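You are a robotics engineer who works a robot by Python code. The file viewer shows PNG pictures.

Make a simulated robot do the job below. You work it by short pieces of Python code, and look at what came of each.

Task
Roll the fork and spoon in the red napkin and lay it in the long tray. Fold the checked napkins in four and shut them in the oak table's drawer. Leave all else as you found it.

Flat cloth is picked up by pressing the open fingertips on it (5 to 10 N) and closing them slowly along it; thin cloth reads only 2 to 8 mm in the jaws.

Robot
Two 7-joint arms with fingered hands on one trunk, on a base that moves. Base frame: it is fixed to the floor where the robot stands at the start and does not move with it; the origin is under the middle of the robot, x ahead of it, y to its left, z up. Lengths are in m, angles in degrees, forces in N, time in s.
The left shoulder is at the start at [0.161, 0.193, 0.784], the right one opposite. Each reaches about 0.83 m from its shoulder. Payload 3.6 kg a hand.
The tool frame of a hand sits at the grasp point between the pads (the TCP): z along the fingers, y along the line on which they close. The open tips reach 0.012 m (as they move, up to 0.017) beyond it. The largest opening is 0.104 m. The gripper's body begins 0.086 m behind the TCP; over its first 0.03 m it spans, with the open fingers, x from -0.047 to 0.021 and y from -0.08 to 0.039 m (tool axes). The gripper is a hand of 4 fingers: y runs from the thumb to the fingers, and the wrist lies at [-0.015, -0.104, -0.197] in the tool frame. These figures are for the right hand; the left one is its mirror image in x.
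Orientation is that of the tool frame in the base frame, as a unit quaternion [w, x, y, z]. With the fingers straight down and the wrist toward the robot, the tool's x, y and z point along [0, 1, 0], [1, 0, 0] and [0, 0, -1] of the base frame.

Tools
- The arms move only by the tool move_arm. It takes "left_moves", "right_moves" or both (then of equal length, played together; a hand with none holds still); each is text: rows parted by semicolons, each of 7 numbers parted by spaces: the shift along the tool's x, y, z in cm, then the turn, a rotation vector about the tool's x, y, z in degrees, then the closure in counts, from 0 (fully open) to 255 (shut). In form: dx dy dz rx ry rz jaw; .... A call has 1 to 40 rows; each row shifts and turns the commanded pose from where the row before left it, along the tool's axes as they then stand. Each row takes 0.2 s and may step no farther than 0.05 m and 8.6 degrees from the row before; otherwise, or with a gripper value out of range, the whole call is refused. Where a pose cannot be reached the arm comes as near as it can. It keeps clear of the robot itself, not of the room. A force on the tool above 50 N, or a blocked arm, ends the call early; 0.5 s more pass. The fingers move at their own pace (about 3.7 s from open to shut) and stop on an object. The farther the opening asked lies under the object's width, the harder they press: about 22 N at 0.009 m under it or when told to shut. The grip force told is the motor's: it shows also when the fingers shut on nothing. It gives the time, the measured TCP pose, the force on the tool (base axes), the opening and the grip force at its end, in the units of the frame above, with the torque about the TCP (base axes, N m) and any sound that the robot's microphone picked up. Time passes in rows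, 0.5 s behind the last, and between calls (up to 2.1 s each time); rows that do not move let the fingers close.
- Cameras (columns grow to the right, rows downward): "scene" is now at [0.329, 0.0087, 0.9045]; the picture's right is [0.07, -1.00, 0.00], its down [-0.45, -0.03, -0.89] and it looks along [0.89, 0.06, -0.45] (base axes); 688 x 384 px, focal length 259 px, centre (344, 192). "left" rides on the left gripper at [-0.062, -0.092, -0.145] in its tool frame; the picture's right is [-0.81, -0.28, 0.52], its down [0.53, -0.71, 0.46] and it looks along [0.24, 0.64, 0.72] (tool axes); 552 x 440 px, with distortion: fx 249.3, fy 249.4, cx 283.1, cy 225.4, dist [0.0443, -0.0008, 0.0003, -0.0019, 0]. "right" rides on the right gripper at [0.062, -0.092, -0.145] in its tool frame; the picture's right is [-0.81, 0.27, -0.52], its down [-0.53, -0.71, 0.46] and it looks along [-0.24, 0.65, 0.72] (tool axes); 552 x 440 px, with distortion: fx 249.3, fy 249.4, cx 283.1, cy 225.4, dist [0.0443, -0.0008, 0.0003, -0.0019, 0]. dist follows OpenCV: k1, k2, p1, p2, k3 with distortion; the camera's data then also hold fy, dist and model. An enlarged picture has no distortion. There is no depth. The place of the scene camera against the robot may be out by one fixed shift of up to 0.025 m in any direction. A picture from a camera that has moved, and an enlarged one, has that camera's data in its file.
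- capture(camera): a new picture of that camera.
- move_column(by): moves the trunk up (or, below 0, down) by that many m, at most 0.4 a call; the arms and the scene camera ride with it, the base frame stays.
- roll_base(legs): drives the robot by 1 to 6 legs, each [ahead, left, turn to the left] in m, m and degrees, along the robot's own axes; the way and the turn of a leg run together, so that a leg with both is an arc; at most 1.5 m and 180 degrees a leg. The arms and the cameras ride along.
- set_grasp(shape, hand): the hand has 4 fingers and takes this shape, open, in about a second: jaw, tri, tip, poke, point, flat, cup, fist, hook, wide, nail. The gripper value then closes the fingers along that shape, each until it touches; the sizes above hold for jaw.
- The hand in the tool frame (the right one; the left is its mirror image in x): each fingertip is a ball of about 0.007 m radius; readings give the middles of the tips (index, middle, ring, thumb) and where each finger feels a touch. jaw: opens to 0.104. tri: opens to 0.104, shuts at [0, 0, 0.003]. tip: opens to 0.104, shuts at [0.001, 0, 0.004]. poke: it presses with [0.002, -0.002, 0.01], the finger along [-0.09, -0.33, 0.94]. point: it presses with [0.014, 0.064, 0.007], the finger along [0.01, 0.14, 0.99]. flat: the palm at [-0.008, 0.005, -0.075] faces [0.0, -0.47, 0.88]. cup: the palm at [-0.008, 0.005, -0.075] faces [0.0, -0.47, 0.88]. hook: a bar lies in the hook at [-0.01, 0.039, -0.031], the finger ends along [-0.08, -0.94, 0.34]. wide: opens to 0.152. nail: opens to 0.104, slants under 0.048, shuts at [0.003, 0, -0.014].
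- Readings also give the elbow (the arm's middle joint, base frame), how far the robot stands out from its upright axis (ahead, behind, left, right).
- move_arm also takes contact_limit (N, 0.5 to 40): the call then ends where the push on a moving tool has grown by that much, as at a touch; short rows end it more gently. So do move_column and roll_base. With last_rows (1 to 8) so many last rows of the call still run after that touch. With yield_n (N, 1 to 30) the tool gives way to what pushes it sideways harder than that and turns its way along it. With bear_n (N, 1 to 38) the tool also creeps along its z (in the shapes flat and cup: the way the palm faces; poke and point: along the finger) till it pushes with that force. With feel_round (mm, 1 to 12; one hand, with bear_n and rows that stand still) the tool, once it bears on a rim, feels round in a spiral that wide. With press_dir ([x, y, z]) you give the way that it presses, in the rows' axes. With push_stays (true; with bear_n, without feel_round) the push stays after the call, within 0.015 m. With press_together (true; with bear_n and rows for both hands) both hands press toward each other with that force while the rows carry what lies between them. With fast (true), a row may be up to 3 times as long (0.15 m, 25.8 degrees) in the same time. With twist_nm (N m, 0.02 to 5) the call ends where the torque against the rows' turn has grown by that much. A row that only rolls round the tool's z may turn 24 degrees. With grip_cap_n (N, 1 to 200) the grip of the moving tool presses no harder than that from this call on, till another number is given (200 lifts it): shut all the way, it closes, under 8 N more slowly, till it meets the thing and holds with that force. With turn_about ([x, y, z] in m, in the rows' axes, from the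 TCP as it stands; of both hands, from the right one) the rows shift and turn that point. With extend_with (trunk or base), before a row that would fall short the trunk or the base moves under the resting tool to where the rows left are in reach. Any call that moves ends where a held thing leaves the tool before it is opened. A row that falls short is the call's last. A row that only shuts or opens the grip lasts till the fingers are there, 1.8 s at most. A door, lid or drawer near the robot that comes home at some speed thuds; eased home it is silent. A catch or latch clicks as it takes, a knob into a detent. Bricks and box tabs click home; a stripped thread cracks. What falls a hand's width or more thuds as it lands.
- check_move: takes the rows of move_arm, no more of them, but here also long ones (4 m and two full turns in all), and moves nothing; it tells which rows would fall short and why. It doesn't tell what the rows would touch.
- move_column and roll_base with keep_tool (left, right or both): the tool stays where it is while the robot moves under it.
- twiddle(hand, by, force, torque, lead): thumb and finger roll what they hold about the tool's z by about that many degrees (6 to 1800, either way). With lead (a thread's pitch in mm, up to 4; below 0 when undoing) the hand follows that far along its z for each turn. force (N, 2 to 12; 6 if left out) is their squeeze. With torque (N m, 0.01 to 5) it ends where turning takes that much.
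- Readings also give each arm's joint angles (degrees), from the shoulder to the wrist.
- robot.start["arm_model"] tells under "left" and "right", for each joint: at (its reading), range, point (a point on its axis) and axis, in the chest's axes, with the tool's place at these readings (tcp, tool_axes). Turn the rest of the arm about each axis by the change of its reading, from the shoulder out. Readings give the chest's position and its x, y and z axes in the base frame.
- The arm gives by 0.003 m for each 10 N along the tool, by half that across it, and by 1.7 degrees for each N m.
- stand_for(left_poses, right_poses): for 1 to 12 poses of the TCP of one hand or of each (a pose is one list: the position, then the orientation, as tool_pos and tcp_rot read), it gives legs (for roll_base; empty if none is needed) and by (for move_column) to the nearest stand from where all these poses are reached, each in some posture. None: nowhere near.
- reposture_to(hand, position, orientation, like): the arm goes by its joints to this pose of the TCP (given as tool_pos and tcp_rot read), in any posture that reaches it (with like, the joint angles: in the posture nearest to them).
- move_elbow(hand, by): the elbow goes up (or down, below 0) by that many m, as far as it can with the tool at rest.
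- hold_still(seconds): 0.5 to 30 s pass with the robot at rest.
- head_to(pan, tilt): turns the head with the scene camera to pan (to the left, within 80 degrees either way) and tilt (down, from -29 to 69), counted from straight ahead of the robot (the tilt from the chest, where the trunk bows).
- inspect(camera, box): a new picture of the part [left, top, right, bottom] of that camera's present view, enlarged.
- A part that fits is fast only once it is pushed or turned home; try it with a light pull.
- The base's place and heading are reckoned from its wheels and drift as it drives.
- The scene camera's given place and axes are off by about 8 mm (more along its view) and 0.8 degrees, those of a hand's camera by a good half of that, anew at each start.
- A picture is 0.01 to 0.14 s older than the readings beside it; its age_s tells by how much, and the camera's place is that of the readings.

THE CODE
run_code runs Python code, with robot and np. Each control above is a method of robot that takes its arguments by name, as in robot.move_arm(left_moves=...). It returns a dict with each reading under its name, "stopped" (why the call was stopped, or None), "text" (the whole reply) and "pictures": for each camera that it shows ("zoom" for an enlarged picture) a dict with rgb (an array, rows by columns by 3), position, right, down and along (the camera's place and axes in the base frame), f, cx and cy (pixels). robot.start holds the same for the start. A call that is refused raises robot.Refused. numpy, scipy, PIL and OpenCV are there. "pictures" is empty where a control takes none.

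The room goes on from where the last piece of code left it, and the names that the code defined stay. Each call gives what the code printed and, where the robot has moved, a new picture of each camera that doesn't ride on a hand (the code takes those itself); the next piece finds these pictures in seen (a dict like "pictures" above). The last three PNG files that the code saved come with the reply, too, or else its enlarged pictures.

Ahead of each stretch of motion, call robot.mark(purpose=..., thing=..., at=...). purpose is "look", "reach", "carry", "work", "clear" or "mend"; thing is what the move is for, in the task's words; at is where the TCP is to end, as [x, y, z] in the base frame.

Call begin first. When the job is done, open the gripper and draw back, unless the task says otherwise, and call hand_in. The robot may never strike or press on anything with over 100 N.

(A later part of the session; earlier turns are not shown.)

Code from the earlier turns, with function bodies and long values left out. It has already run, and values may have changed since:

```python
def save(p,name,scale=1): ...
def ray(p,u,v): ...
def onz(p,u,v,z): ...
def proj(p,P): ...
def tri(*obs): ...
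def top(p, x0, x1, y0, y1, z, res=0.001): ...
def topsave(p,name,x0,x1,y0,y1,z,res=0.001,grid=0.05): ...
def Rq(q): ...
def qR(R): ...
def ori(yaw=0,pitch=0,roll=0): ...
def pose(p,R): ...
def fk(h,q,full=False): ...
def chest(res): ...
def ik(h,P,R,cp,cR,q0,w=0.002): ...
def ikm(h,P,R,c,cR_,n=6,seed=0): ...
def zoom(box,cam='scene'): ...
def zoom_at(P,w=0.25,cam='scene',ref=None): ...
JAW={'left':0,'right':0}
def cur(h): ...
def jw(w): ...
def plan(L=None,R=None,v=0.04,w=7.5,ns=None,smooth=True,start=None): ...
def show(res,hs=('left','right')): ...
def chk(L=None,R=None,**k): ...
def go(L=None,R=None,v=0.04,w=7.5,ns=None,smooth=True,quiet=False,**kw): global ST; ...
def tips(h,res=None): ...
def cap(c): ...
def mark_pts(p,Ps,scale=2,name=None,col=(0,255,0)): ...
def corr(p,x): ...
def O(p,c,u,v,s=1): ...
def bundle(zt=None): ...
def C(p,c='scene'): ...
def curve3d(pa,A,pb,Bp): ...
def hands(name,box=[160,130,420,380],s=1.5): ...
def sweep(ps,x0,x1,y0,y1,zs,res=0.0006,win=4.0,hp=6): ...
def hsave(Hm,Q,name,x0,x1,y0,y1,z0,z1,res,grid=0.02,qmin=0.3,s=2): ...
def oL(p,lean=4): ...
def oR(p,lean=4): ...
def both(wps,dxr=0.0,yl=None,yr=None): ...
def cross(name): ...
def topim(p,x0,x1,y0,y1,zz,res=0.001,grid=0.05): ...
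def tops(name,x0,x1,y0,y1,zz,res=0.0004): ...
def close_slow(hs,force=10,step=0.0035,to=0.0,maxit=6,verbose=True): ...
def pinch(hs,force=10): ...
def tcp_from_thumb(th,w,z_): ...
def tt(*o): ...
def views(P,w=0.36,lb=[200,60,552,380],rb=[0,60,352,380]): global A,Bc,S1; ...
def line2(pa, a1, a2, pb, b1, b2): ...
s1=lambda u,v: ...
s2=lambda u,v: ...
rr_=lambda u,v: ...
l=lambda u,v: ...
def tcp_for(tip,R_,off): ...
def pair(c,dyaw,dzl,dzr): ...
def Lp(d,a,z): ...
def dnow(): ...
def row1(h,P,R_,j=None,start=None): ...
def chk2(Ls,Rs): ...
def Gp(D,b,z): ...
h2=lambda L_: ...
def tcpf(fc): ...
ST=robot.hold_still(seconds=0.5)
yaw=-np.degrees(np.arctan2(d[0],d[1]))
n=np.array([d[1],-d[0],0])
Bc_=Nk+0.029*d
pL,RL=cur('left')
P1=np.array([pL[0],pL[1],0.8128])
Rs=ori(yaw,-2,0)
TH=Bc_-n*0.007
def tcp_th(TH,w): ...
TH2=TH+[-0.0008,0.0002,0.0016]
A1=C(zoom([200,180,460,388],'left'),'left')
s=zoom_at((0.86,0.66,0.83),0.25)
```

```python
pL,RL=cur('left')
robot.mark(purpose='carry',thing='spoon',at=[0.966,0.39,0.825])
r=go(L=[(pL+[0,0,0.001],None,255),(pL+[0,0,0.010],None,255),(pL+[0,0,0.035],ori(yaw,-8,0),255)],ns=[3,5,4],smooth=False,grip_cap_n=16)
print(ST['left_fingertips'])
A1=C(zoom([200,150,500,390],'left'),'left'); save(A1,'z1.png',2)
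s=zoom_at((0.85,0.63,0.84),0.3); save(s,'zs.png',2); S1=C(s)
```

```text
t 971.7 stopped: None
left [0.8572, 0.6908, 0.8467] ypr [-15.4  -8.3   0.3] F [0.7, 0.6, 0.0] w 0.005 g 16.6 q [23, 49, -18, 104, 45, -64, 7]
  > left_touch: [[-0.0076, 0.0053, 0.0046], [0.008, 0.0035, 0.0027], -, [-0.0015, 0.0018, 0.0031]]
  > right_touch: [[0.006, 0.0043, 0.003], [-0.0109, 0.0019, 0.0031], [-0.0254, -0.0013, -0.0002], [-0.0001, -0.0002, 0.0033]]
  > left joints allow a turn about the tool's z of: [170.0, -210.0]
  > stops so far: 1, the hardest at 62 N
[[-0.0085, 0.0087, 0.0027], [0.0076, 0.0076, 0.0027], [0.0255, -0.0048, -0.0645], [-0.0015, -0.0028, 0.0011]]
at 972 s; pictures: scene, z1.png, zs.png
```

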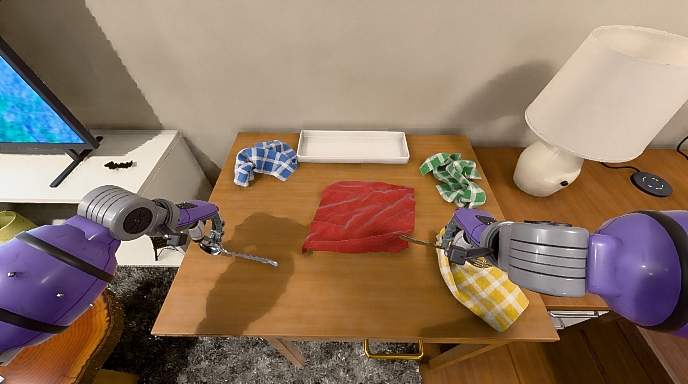

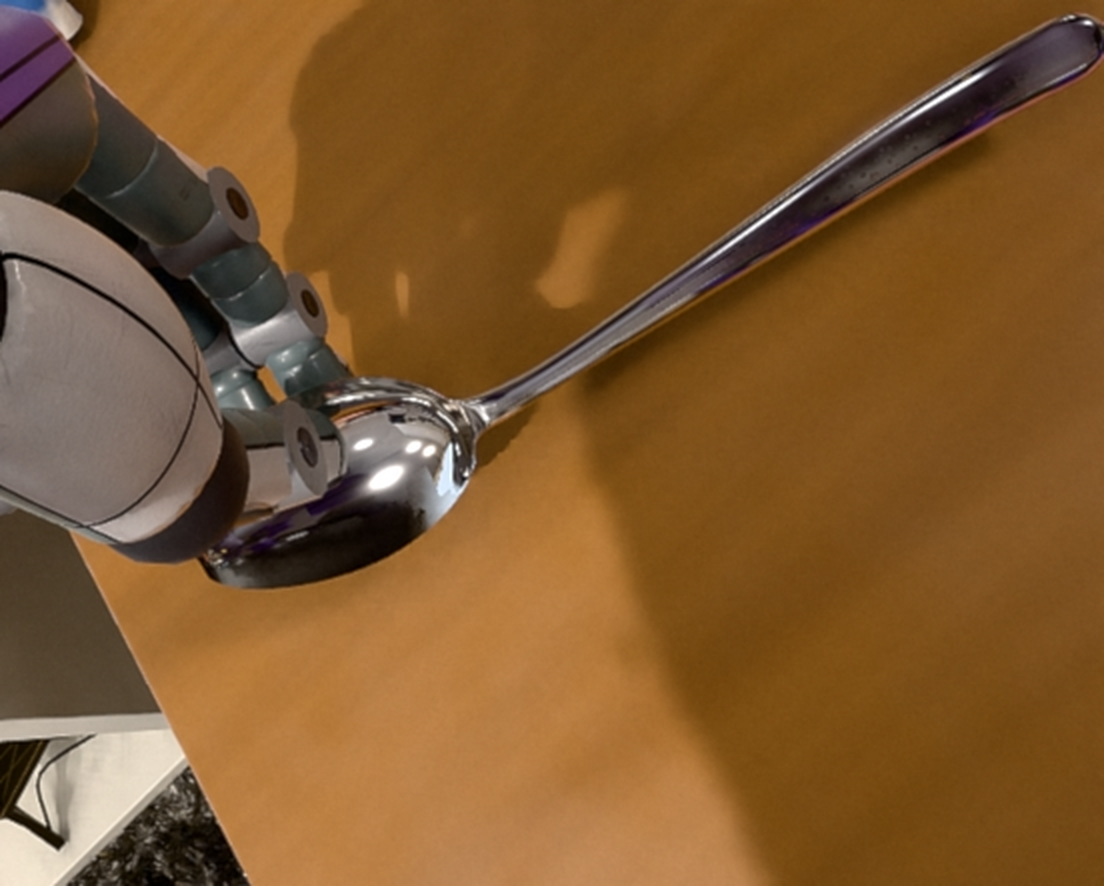

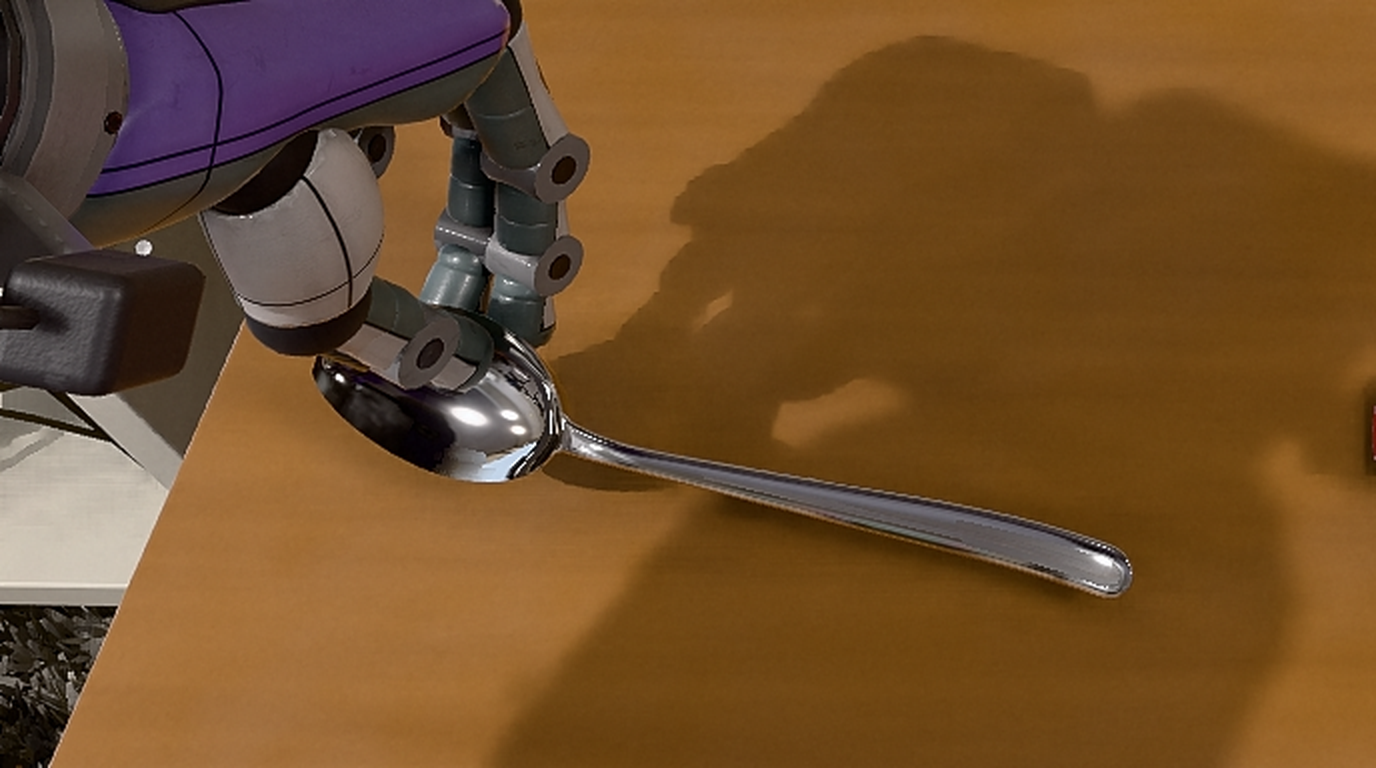

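```python
pL,RL=cur('left')
SP={}
for nm,(a_,b_) in dict(end=((1130,572),(1103,35)),neck=((565,437),(475,415)),tip=((315,372),(200,558)),rim=((440,474),(335,577))).items():
    P,e=tri((S1,a_[0]/2,a_[1]/2),(A1,b_[0]/2,b_[1]/2)); SP[nm]=RL.inv().apply(P-pL); print(nm,P.round(4),e,SP[nm].round(4))
for yaw_,pit,rol in [(-6,-15,-6),(-6,-20,-8),(-4,-25,-8)]:
    print(yaw_,pit,rol,{k:ori(yaw_,pit,rol).apply(v).round(3).tolist() for k,v in SP.items()})
```

```text
end [0.813  0.5401 0.8207] [0.0016, 0.0016] [-0.1571  0.0012  0.0254]
neck [0.8355 0.6626 0.8422] [0.0005, 0.0005] [-0.033  -0.0126  0.0062]
tip [0.8473 0.7164 0.8534] [0.0014, 0.0014] [ 0.0221 -0.0171 -0.0042]
rim [0.8587 0.7228 0.7776] [0.0, 0.0] [0.031  0.003  0.0695]
-6 -15 -6 {'end': [-0.018, -0.158, -0.009], 'neck': [-0.016, -0.032, 0.001], 'tip': [-0.014, 0.024, 0.006], 'rim': [-0.013, 0.025, -0.071]}
-6 -20 -8 {'end': [-0.017, -0.158, -0.003], 'neck': [-0.016, -0.032, 0.003], 'tip': [-0.013, 0.024, 0.007], 'rim': [-0.02, 0.023, -0.07]}
-4 -25 -8 {'end': [-0.011, -0.159, -0.003], 'neck': [-0.014, -0.033, 0.004], 'tip': [-0.013, 0.023, 0.008], 'rim': [-0.027, 0.023, -0.068]}
at 972 s; pictures: none, as the robot has not moved
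```

```python
Rp=ori(-6,-22,-8)
L=[((0.885,0.62,0.875),ori(-12,-12,-7)),((0.955,0.44,0.872),ori(-7,-20,-8)),((0.969,0.392,0.842),Rp)]
c=robot.check_move(**plan(L=L+[((0.969,0.392,0.825),Rp)],ns=[3,5,4,1])[0]); print(c['text'].split('\n')[0])
if 'every row' in c['text']:
    r=go(L=L,ns=[3,6,4])
    r=go(L=[((0.969,0.392,0.828),None)],ns=[4],contact_limit=1.5)
    A1=C(zoom([200,120,500,360],'left'),'left'); save(A1,'z1.png',2)
    s=zoom_at((0.96,0.35,0.81),0.42); save(s,'zs.png',2); S1=C(s)
    b=cap('right'); save(b,'zr.png',2); Bc=C(b,'right')
```

```text
every row is in reach
t 974.8 stopped: None
left [0.9691, 0.3912, 0.8425] ypr [ -5.9 -22.   -8.3] F [0.5, 0.7, 0.1] w 0.0034 g 15.8 q [60, 2, -39, 59, 27, -78, 29]
  > left_touch: [[-0.0097, 0.0039, 0.0039], [0.0082, 0.0047, 0.0025], -, [-0.001, 0.0015, 0.0019]]
  > right_touch: [[0.0071, 0.0047, 0.004], [-0.0098, 0.0024, 0.0032], [-0.0262, -0.0009, -0.0001], [0.0016, -0.0003, 0.003]]
  > left joints allow a turn about the tool's z of: [50.0, -50.0]
  > stops so far: 1, the hardest at 62 N
t 975.9 stopped: None
left [0.969, 0.3929, 0.8275] ypr [ -6.  -22.   -8.3] F [0.7, 0.8, 0.0] w 0.0034 g 16.1 q [60, 2, -39, 56, 27, -75, 28]
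  > left_touch: [[-0.0095, 0.005, 0.0042], [0.009, 0.0041, 0.0028], -, [-0.0013, 0.0022, 0.0017]]
  > right_touch: [[0.0064, 0.0049, 0.0044], [-0.0103, 0.0022, 0.0026], [-0.0257, -0.0014, 0.0006], [0.0001, 0.0011, 0.0029]]
  > left joints allow a turn about the tool's z of: [50.0, -50.0]
  > stops so far: 1, the hardest at 62 N
at 976 s; pictures: scene, z1.png, zs.png, zr.png
```

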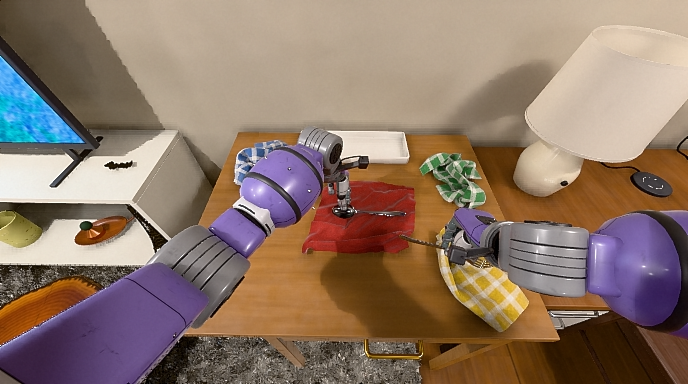

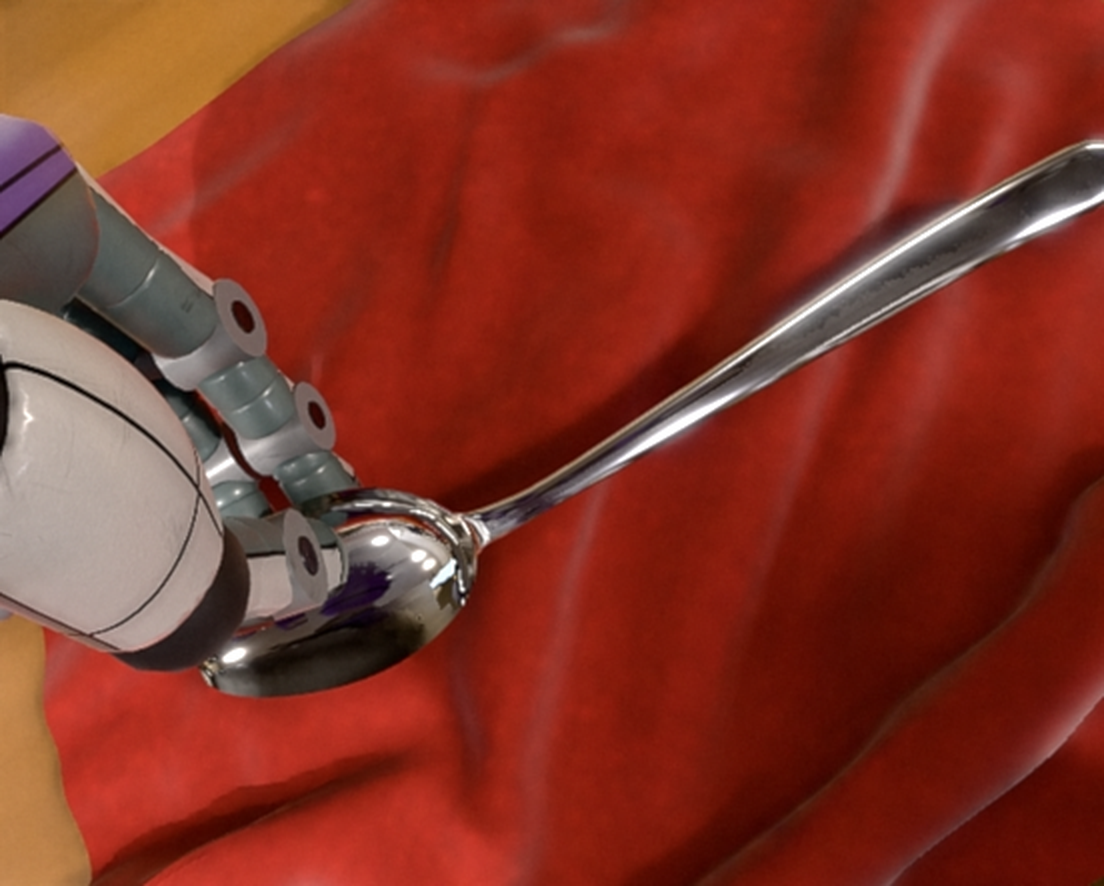

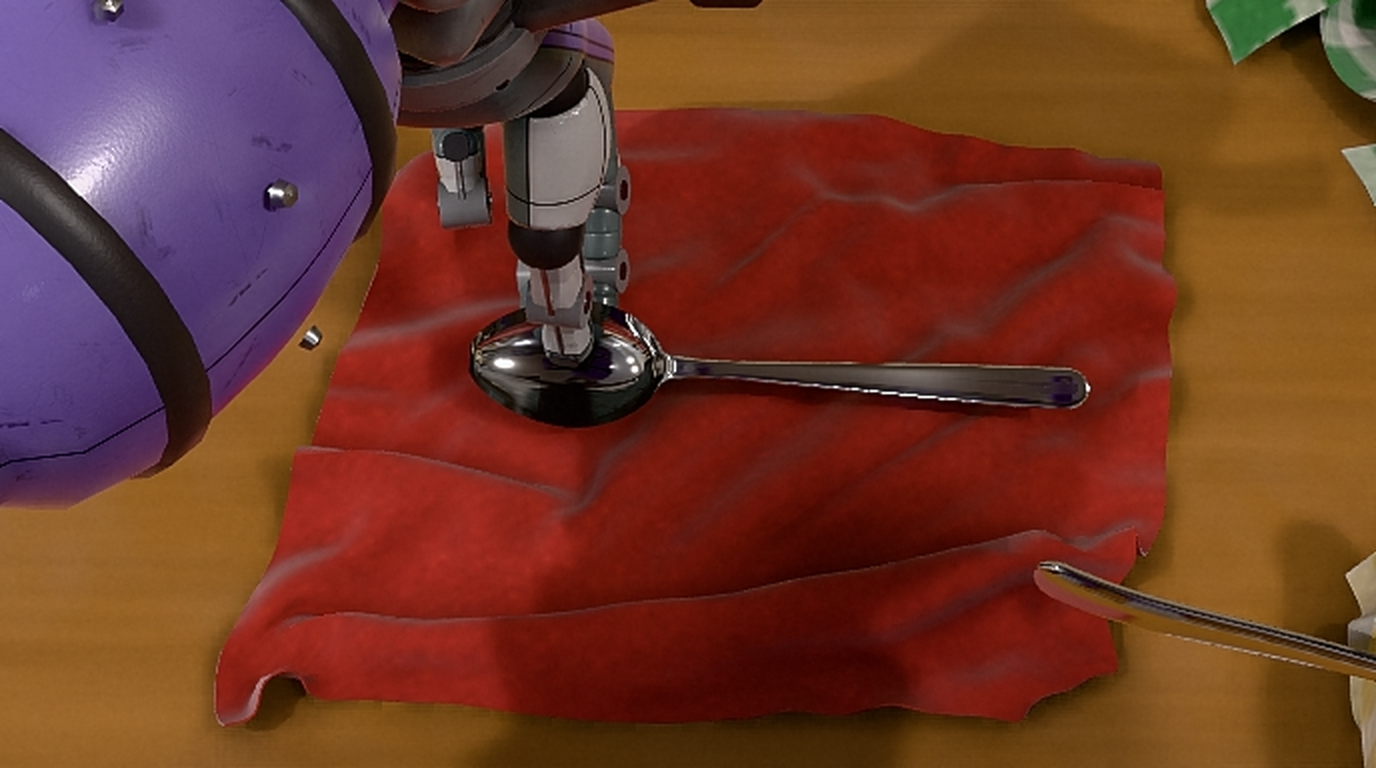

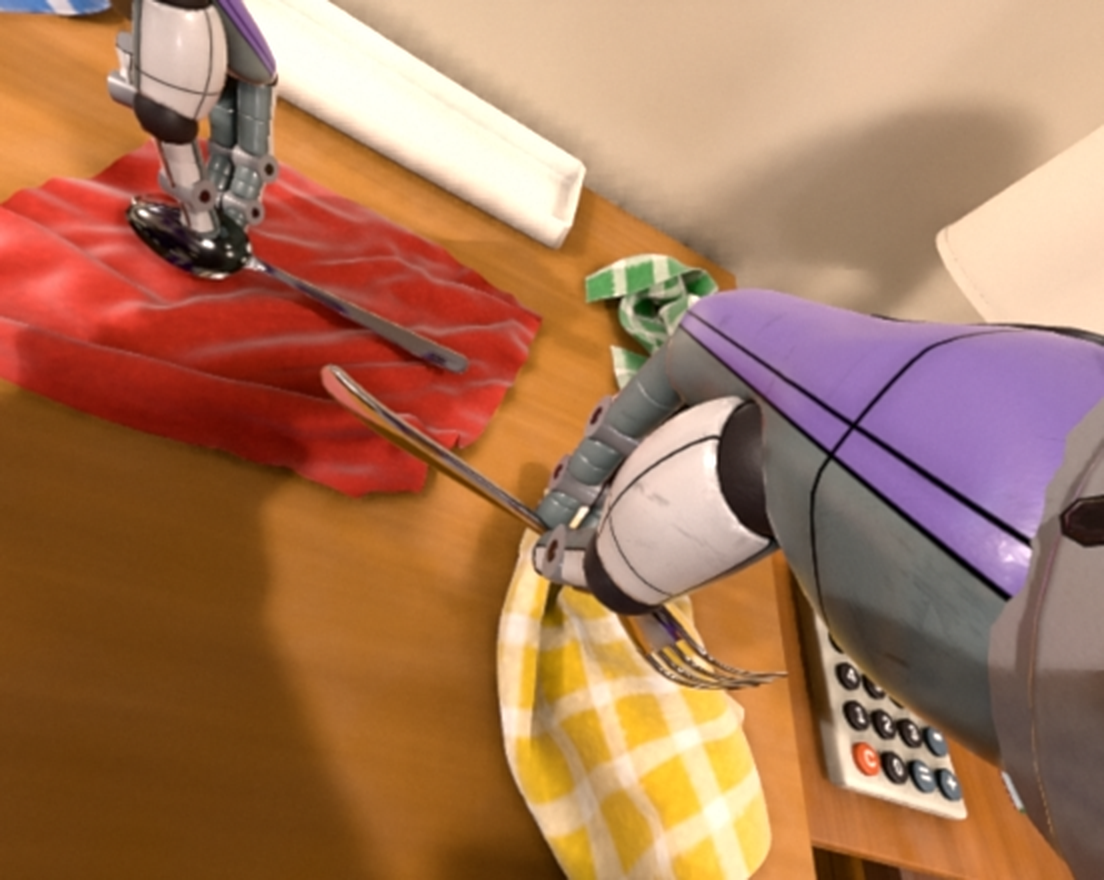

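```python
r=go(L=[((0.969,0.399,0.8245),ori(-7,-22,-3))],ns=[4],contact_limit=1.5)
robot.mark(purpose='clear',thing='spoon',at=[0.95,0.56,0.92])
pL,RL=cur('left')
r=go(L=[(pL+[0.002,0,0.001],None,jw(0.016)),(pL+[0.008,0,0.007],ori(-7,-18,-3),jw(0.034)),(pL+[0.012,0.003,0.035],ori(-7,-12,-3),jw(0.04)),((0.96,0.56,0.92),ori(-10,0,-15),jw(0.045))],ns=[6,5,3,5])
ST=robot.set_grasp(shape='jaw',hand='left'); JAW['left']=0
s=zoom_at((0.96,0.35,0.81),0.42); save(s,'zs.png',2); S1=C(s)
topsave(S1,'t.png',0.82,1.12,0.16,0.52,0.81,res=0.0004)
```

```text
t 977.1 stopped: None
left [0.969, 0.3981, 0.8248] ypr [ -7.  -22.1  -2.9] F [0.4, 0.6, -0.2] w 0.0035 g 16.0 q [62, 1, -42, 55, 24, -76, 27]
  > left_touch: [[-0.0084, 0.0036, 0.004], [0.0084, 0.0034, 0.0027], -, [-0.0007, 0.0027, 0.0023]]
  > right_touch: [[0.0057, 0.0043, 0.004], [-0.0105, 0.0016, 0.0031], [-0.0255, -0.0013, 0.0006], [0.0002, 0.0013, 0.0028]]
  > left joints allow a turn about the tool's z of: [50.0, -40.0]
  > stops so far: 1, the hardest at 62 N
t 982.1 stopped: None
left [0.9596, 0.5602, 0.9206] ypr [ -9.9   0.5 -14.8] F [0.8, 0.8, 0.3] w 0.0448 g 0.0 q [43, 34, -24, 97, 44, -67, 20]
  > right_touch: [[0.0055, 0.0047, 0.0034], [-0.0102, 0.0016, 0.0038], [-0.0254, -0.0008, 0.0001], [-0.0003, 0.0009, 0.0027]]
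  > left joints allow a turn about the tool's z of: [100.0, -80.0]
  > stops so far: 1, the hardest at 62 N
at 983 s; pictures: scene, zs.png, t.png
```

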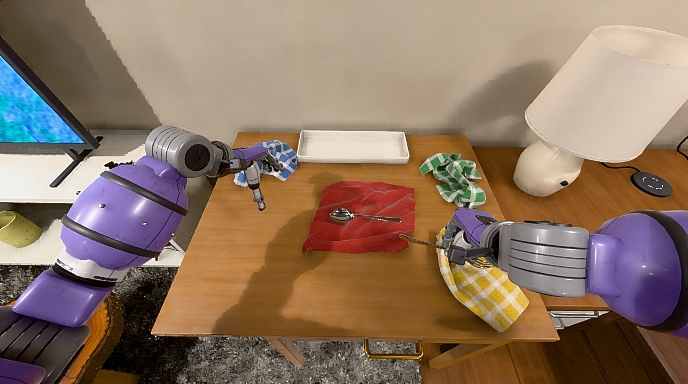

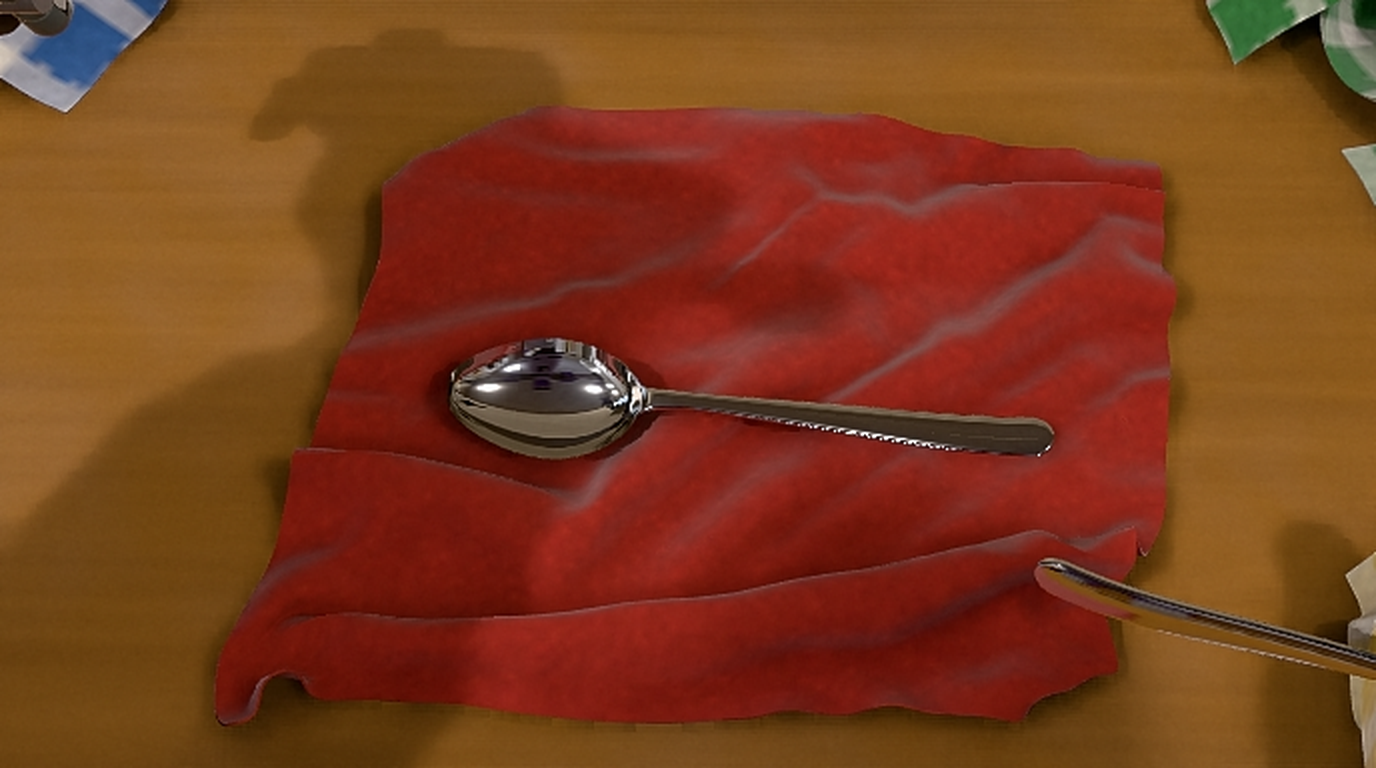

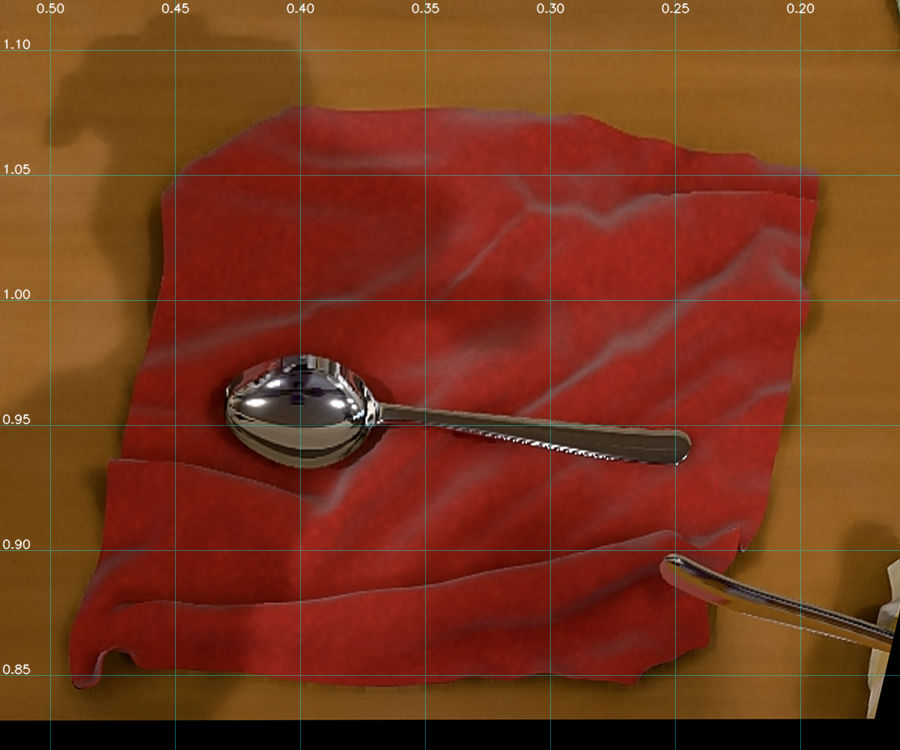

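```python
Rf=ori(-7,14,0)
robot.mark(purpose='carry',thing='fork',at=[0.982,0.338,0.817])
R_=[((0.90,0.27,0.90),ori(-8,6,3)),((0.975,0.333,0.865),ori(-7,12,0)),((0.982,0.338,0.83),Rf)]
c=robot.check_move(**plan(R=R_+[((0.982,0.338,0.816),Rf)],ns=[4,4,3,1])[0]); print(c['text'].split('\n')[0])
if 'every row' in c['text']:
    r=go(R=R_,ns=[4,4,3],quiet=True)
    r=go(R=[((0.982,0.338,0.8175),None)],ns=[4],contact_limit=1.5)
    b=zoom([100,140,400,380],'right'); save(b,'zr.png',2); Bc=C(b,'right')
    a=zoom([252,120,552,360],'left'); save(a,'zl.png',2); A=C(a,'left')
```

```text
every row is in reach
t 987.3 stopped: None
right [0.9826, 0.3372, 0.8179] ypr [-7.1 14.2  0.2] F [-0.4, -1.0, -0.4] w 0.0022 g 12.1 q [74, 22, -98, 82, 5, -65, 100]
  > right_touch: [[0.0067, 0.0038, 0.0035], [-0.0099, 0.0017, 0.0028], [-0.0262, -0.0014, 0.0], [-0.0001, -0.0003, 0.0025]]
  > right joints allow a turn about the tool's z of: [90.0, -130.0]
  > stops so far: 1, the hardest at 62 N
at 988 s; pictures: scene, zr.png, zl.png
```

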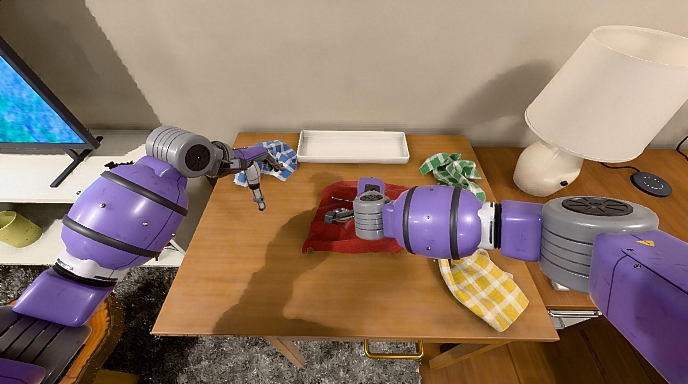

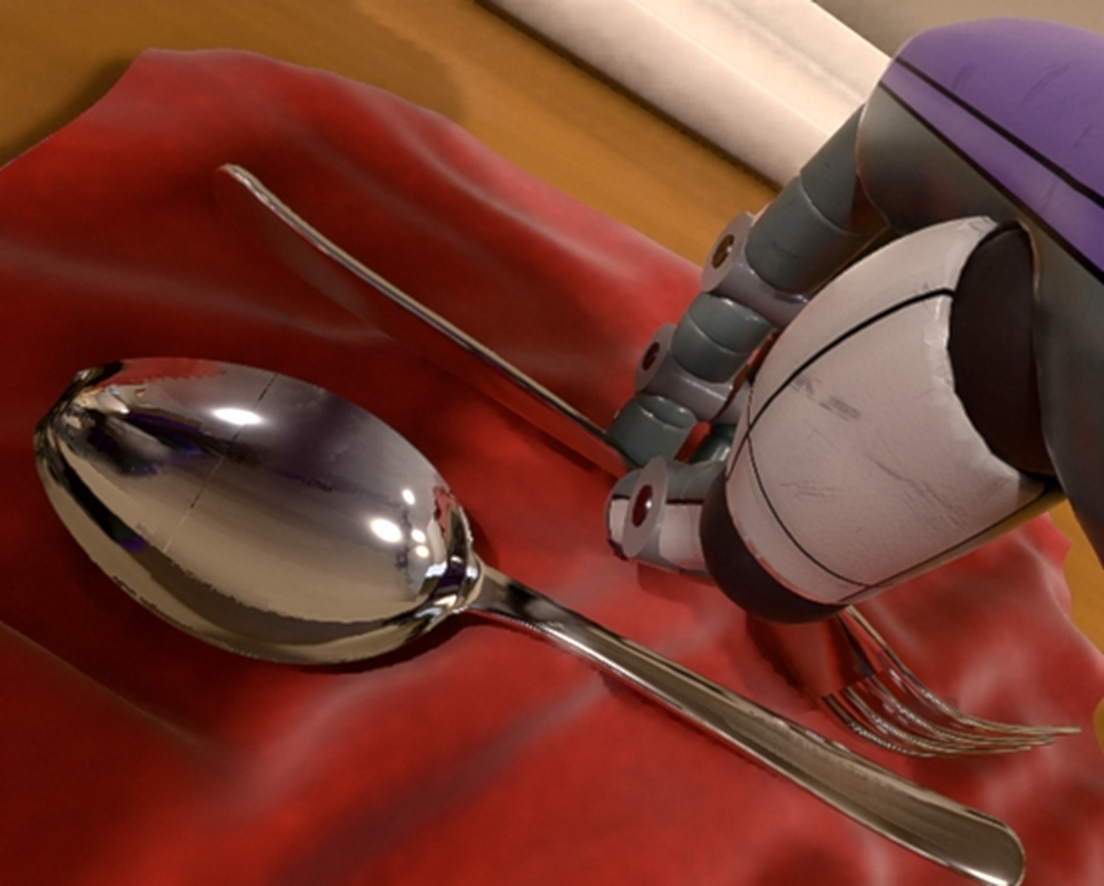

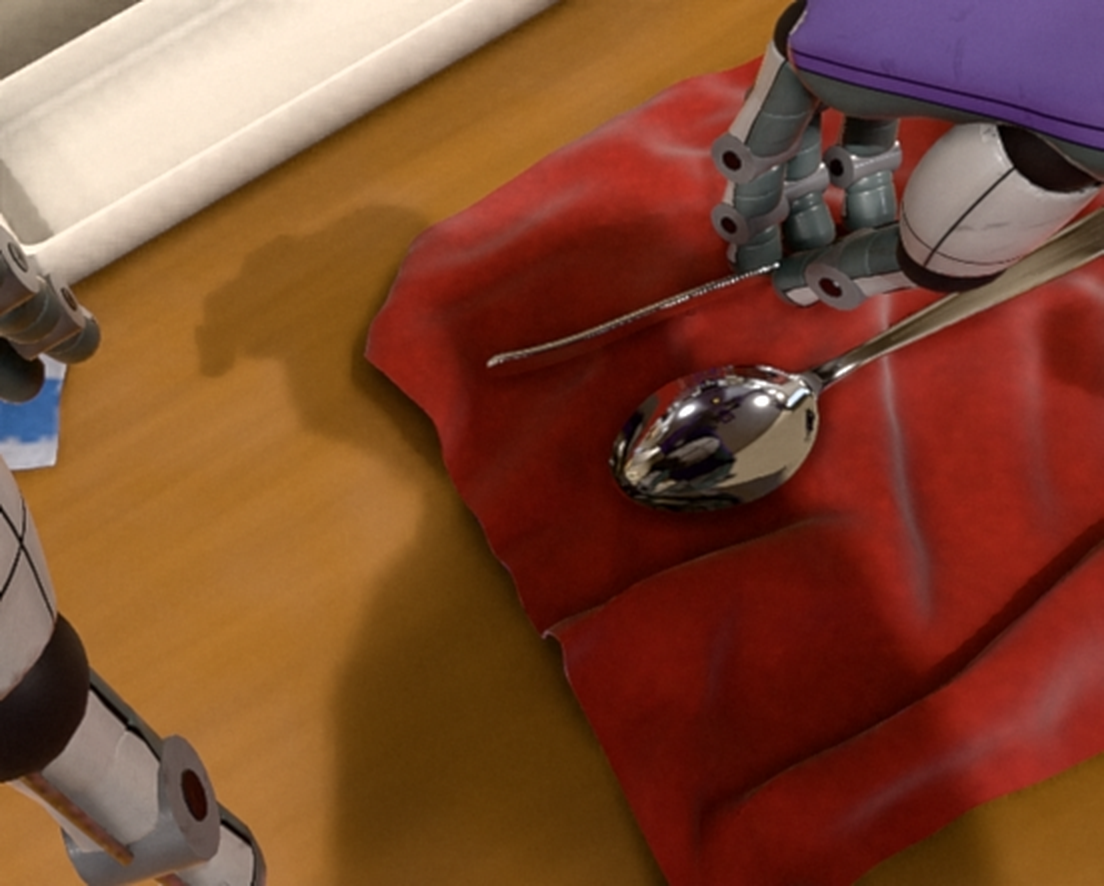

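```python
print(tt((Bc,228/2,168/2),(A,488/2,364/2)))
r=go(R=[((0.977,0.334,0.8185),ori(0,16,0)),((0.977,0.334,0.8162),ori(0,16,0))],ns=[3,2],contact_limit=2)
robot.mark(purpose='clear',thing='fork',at=[1.0,0.2,0.90])
pR,RR=cur('right')
r=go(R=[(pR+[0.002,0,0.001],None,jw(0.014)),(pR+[0.003,0,0.012],None,jw(0.02)),(pR+[0.006,-0.005,0.045],ori(0,10,0),jw(0.03)),((0.99,0.19,0.90),ori(20,0,5),jw(0.05))],ns=[5,3,3,5])
s=zoom_at((0.96,0.35,0.81),0.42); save(s,'zs.png',2); S1=C(s)
a=zoom([252,120,552,360],'left'); save(a,'zl.png',2); A=C(a,'left')
topsave(S1,'t.png',0.82,1.12,0.16,0.52,0.81,res=0.0004)
```

```text
([1.0116, 0.4287, 0.8151], [0.0004, 0.0004])
t 991.3 stopped: None
right [0.9766, 0.3341, 0.8164] ypr [ 0.1 15.8  0.1] F [-0.2, -0.5, 0.1] w 0.0025 g 12.0 q [74, 25, -100, 85, 0, -59, 99]
  > right_touch: [[0.0068, 0.0042, 0.0037], [-0.0104, 0.0024, 0.0035], [-0.025, -0.0002, -0.0014], [-0.0002, -0.0005, 0.0037]]
  > right joints allow a turn about the tool's z of: [110.0, -130.0]
  > stops so far: 1, the hardest at 62 N
t 995.2 stopped: None
right [0.9902, 0.1906, 0.9] ypr [20. -0.  5.] F [0.2, -0.6, 0.0] w 0.049 g 0.0 q [98, 48, -111, 86, 69, -27, 35]
  > right joints allow a turn about the tool's z of: [140.0, 0.0]
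  > stops so far: 1, the hardest at 62 N
at 996 s; pictures: scene, zs.png, zl.png, t.png
```

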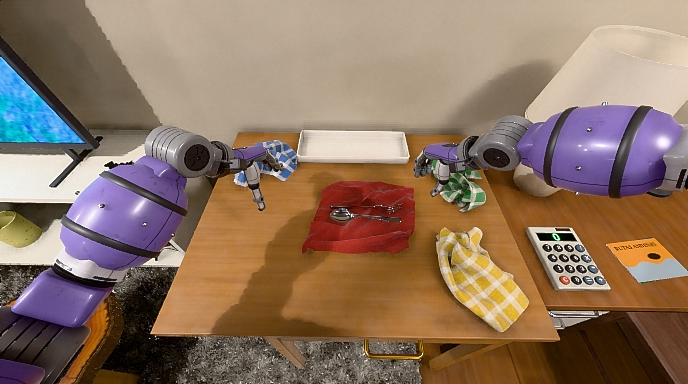

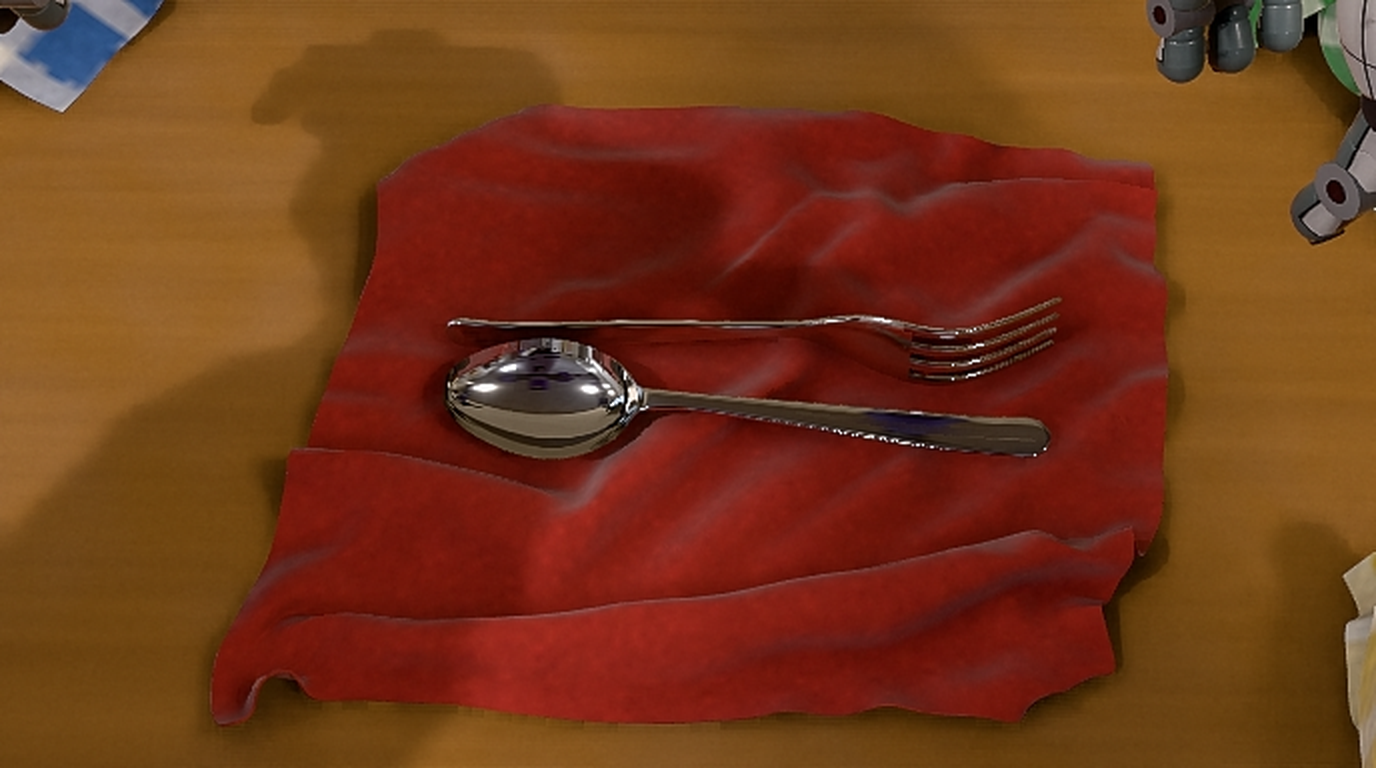

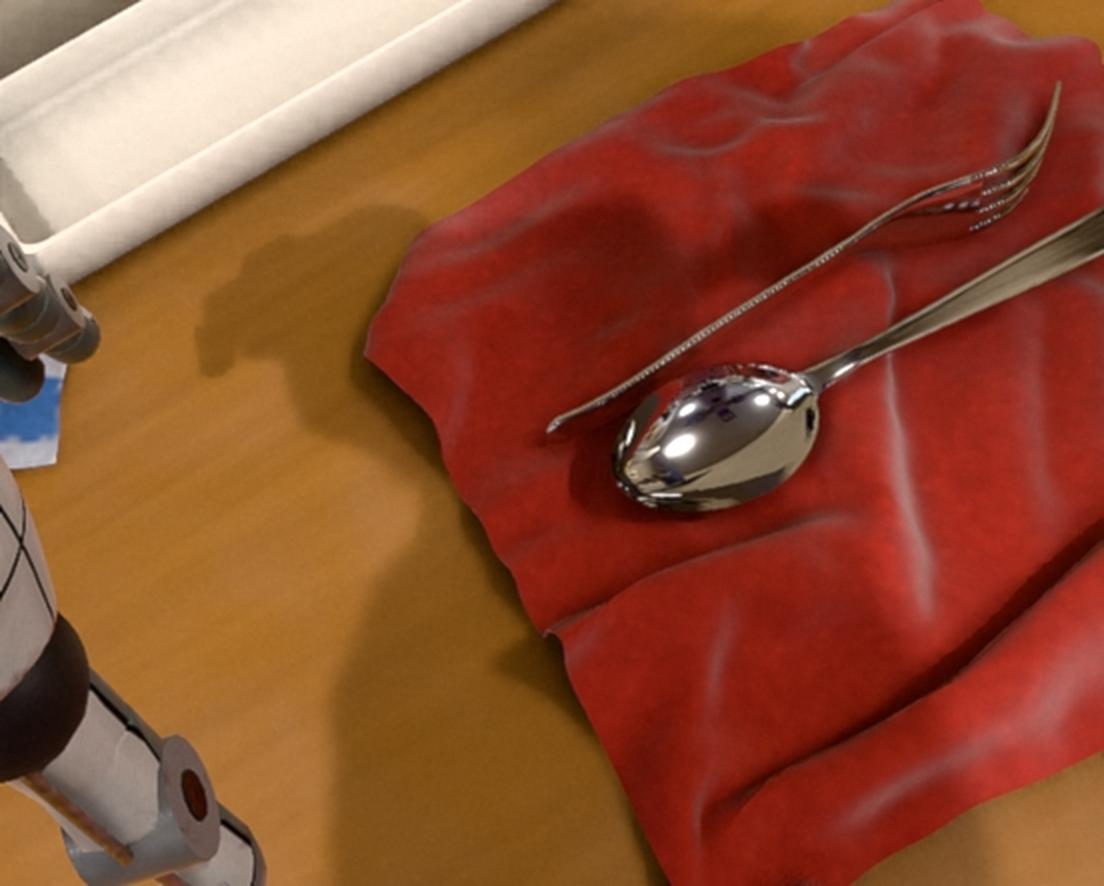

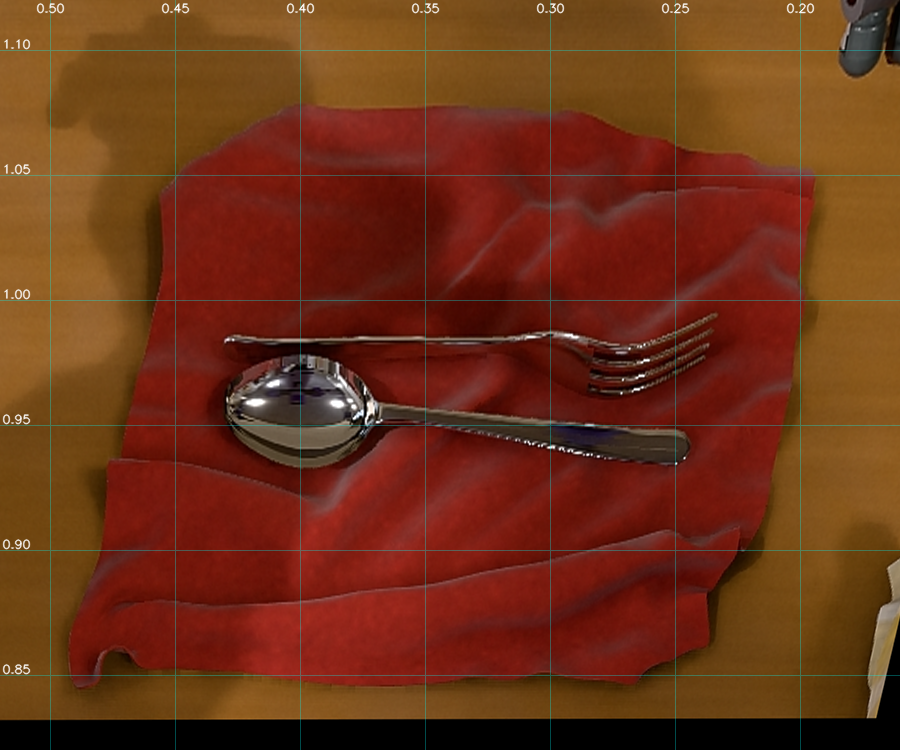

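```python
robot.mark(purpose='work',thing='fork',at=[0.928,0.274,0.834])
Rt=ori(0,0,0)
r=go(R=[((0.972,0.265,0.865),Rt,jw(0.05)),((0.965,0.274,0.8335),Rt),((0.928,0.274,0.8315),Rt),((0.93,0.27,0.85),Rt),((0.975,0.21,0.89),ori(25,0,0))],ns=[4,3,7,2,4],smooth=False)
s=zoom_at((0.96,0.35,0.81),0.42); save(s,'zs.png',2); S1=C(s)
a=zoom([252,120,552,360],'left'); save(a,'zl.png',2); A=C(a,'left')
b=zoom([0,80,330,344],'right'); save(b,'zr.png',2); Bc=C(b,'right')
```

```text
t 1000.5 stopped: None
right [0.975, 0.2091, 0.8902] ypr [25.3 -0.1 -0.2] F [-0.8, -0.6, -0.1] w 0.0493 g 0.1 q [100, 46, -115, 90, 57, -28, 42]
  > right joints allow a turn about the tool's z of: [150.0, 0.0]
  > stops so far: 1, the hardest at 62 N
at 1002 s; pictures: scene, zs.png, zl.png, zr.png
```

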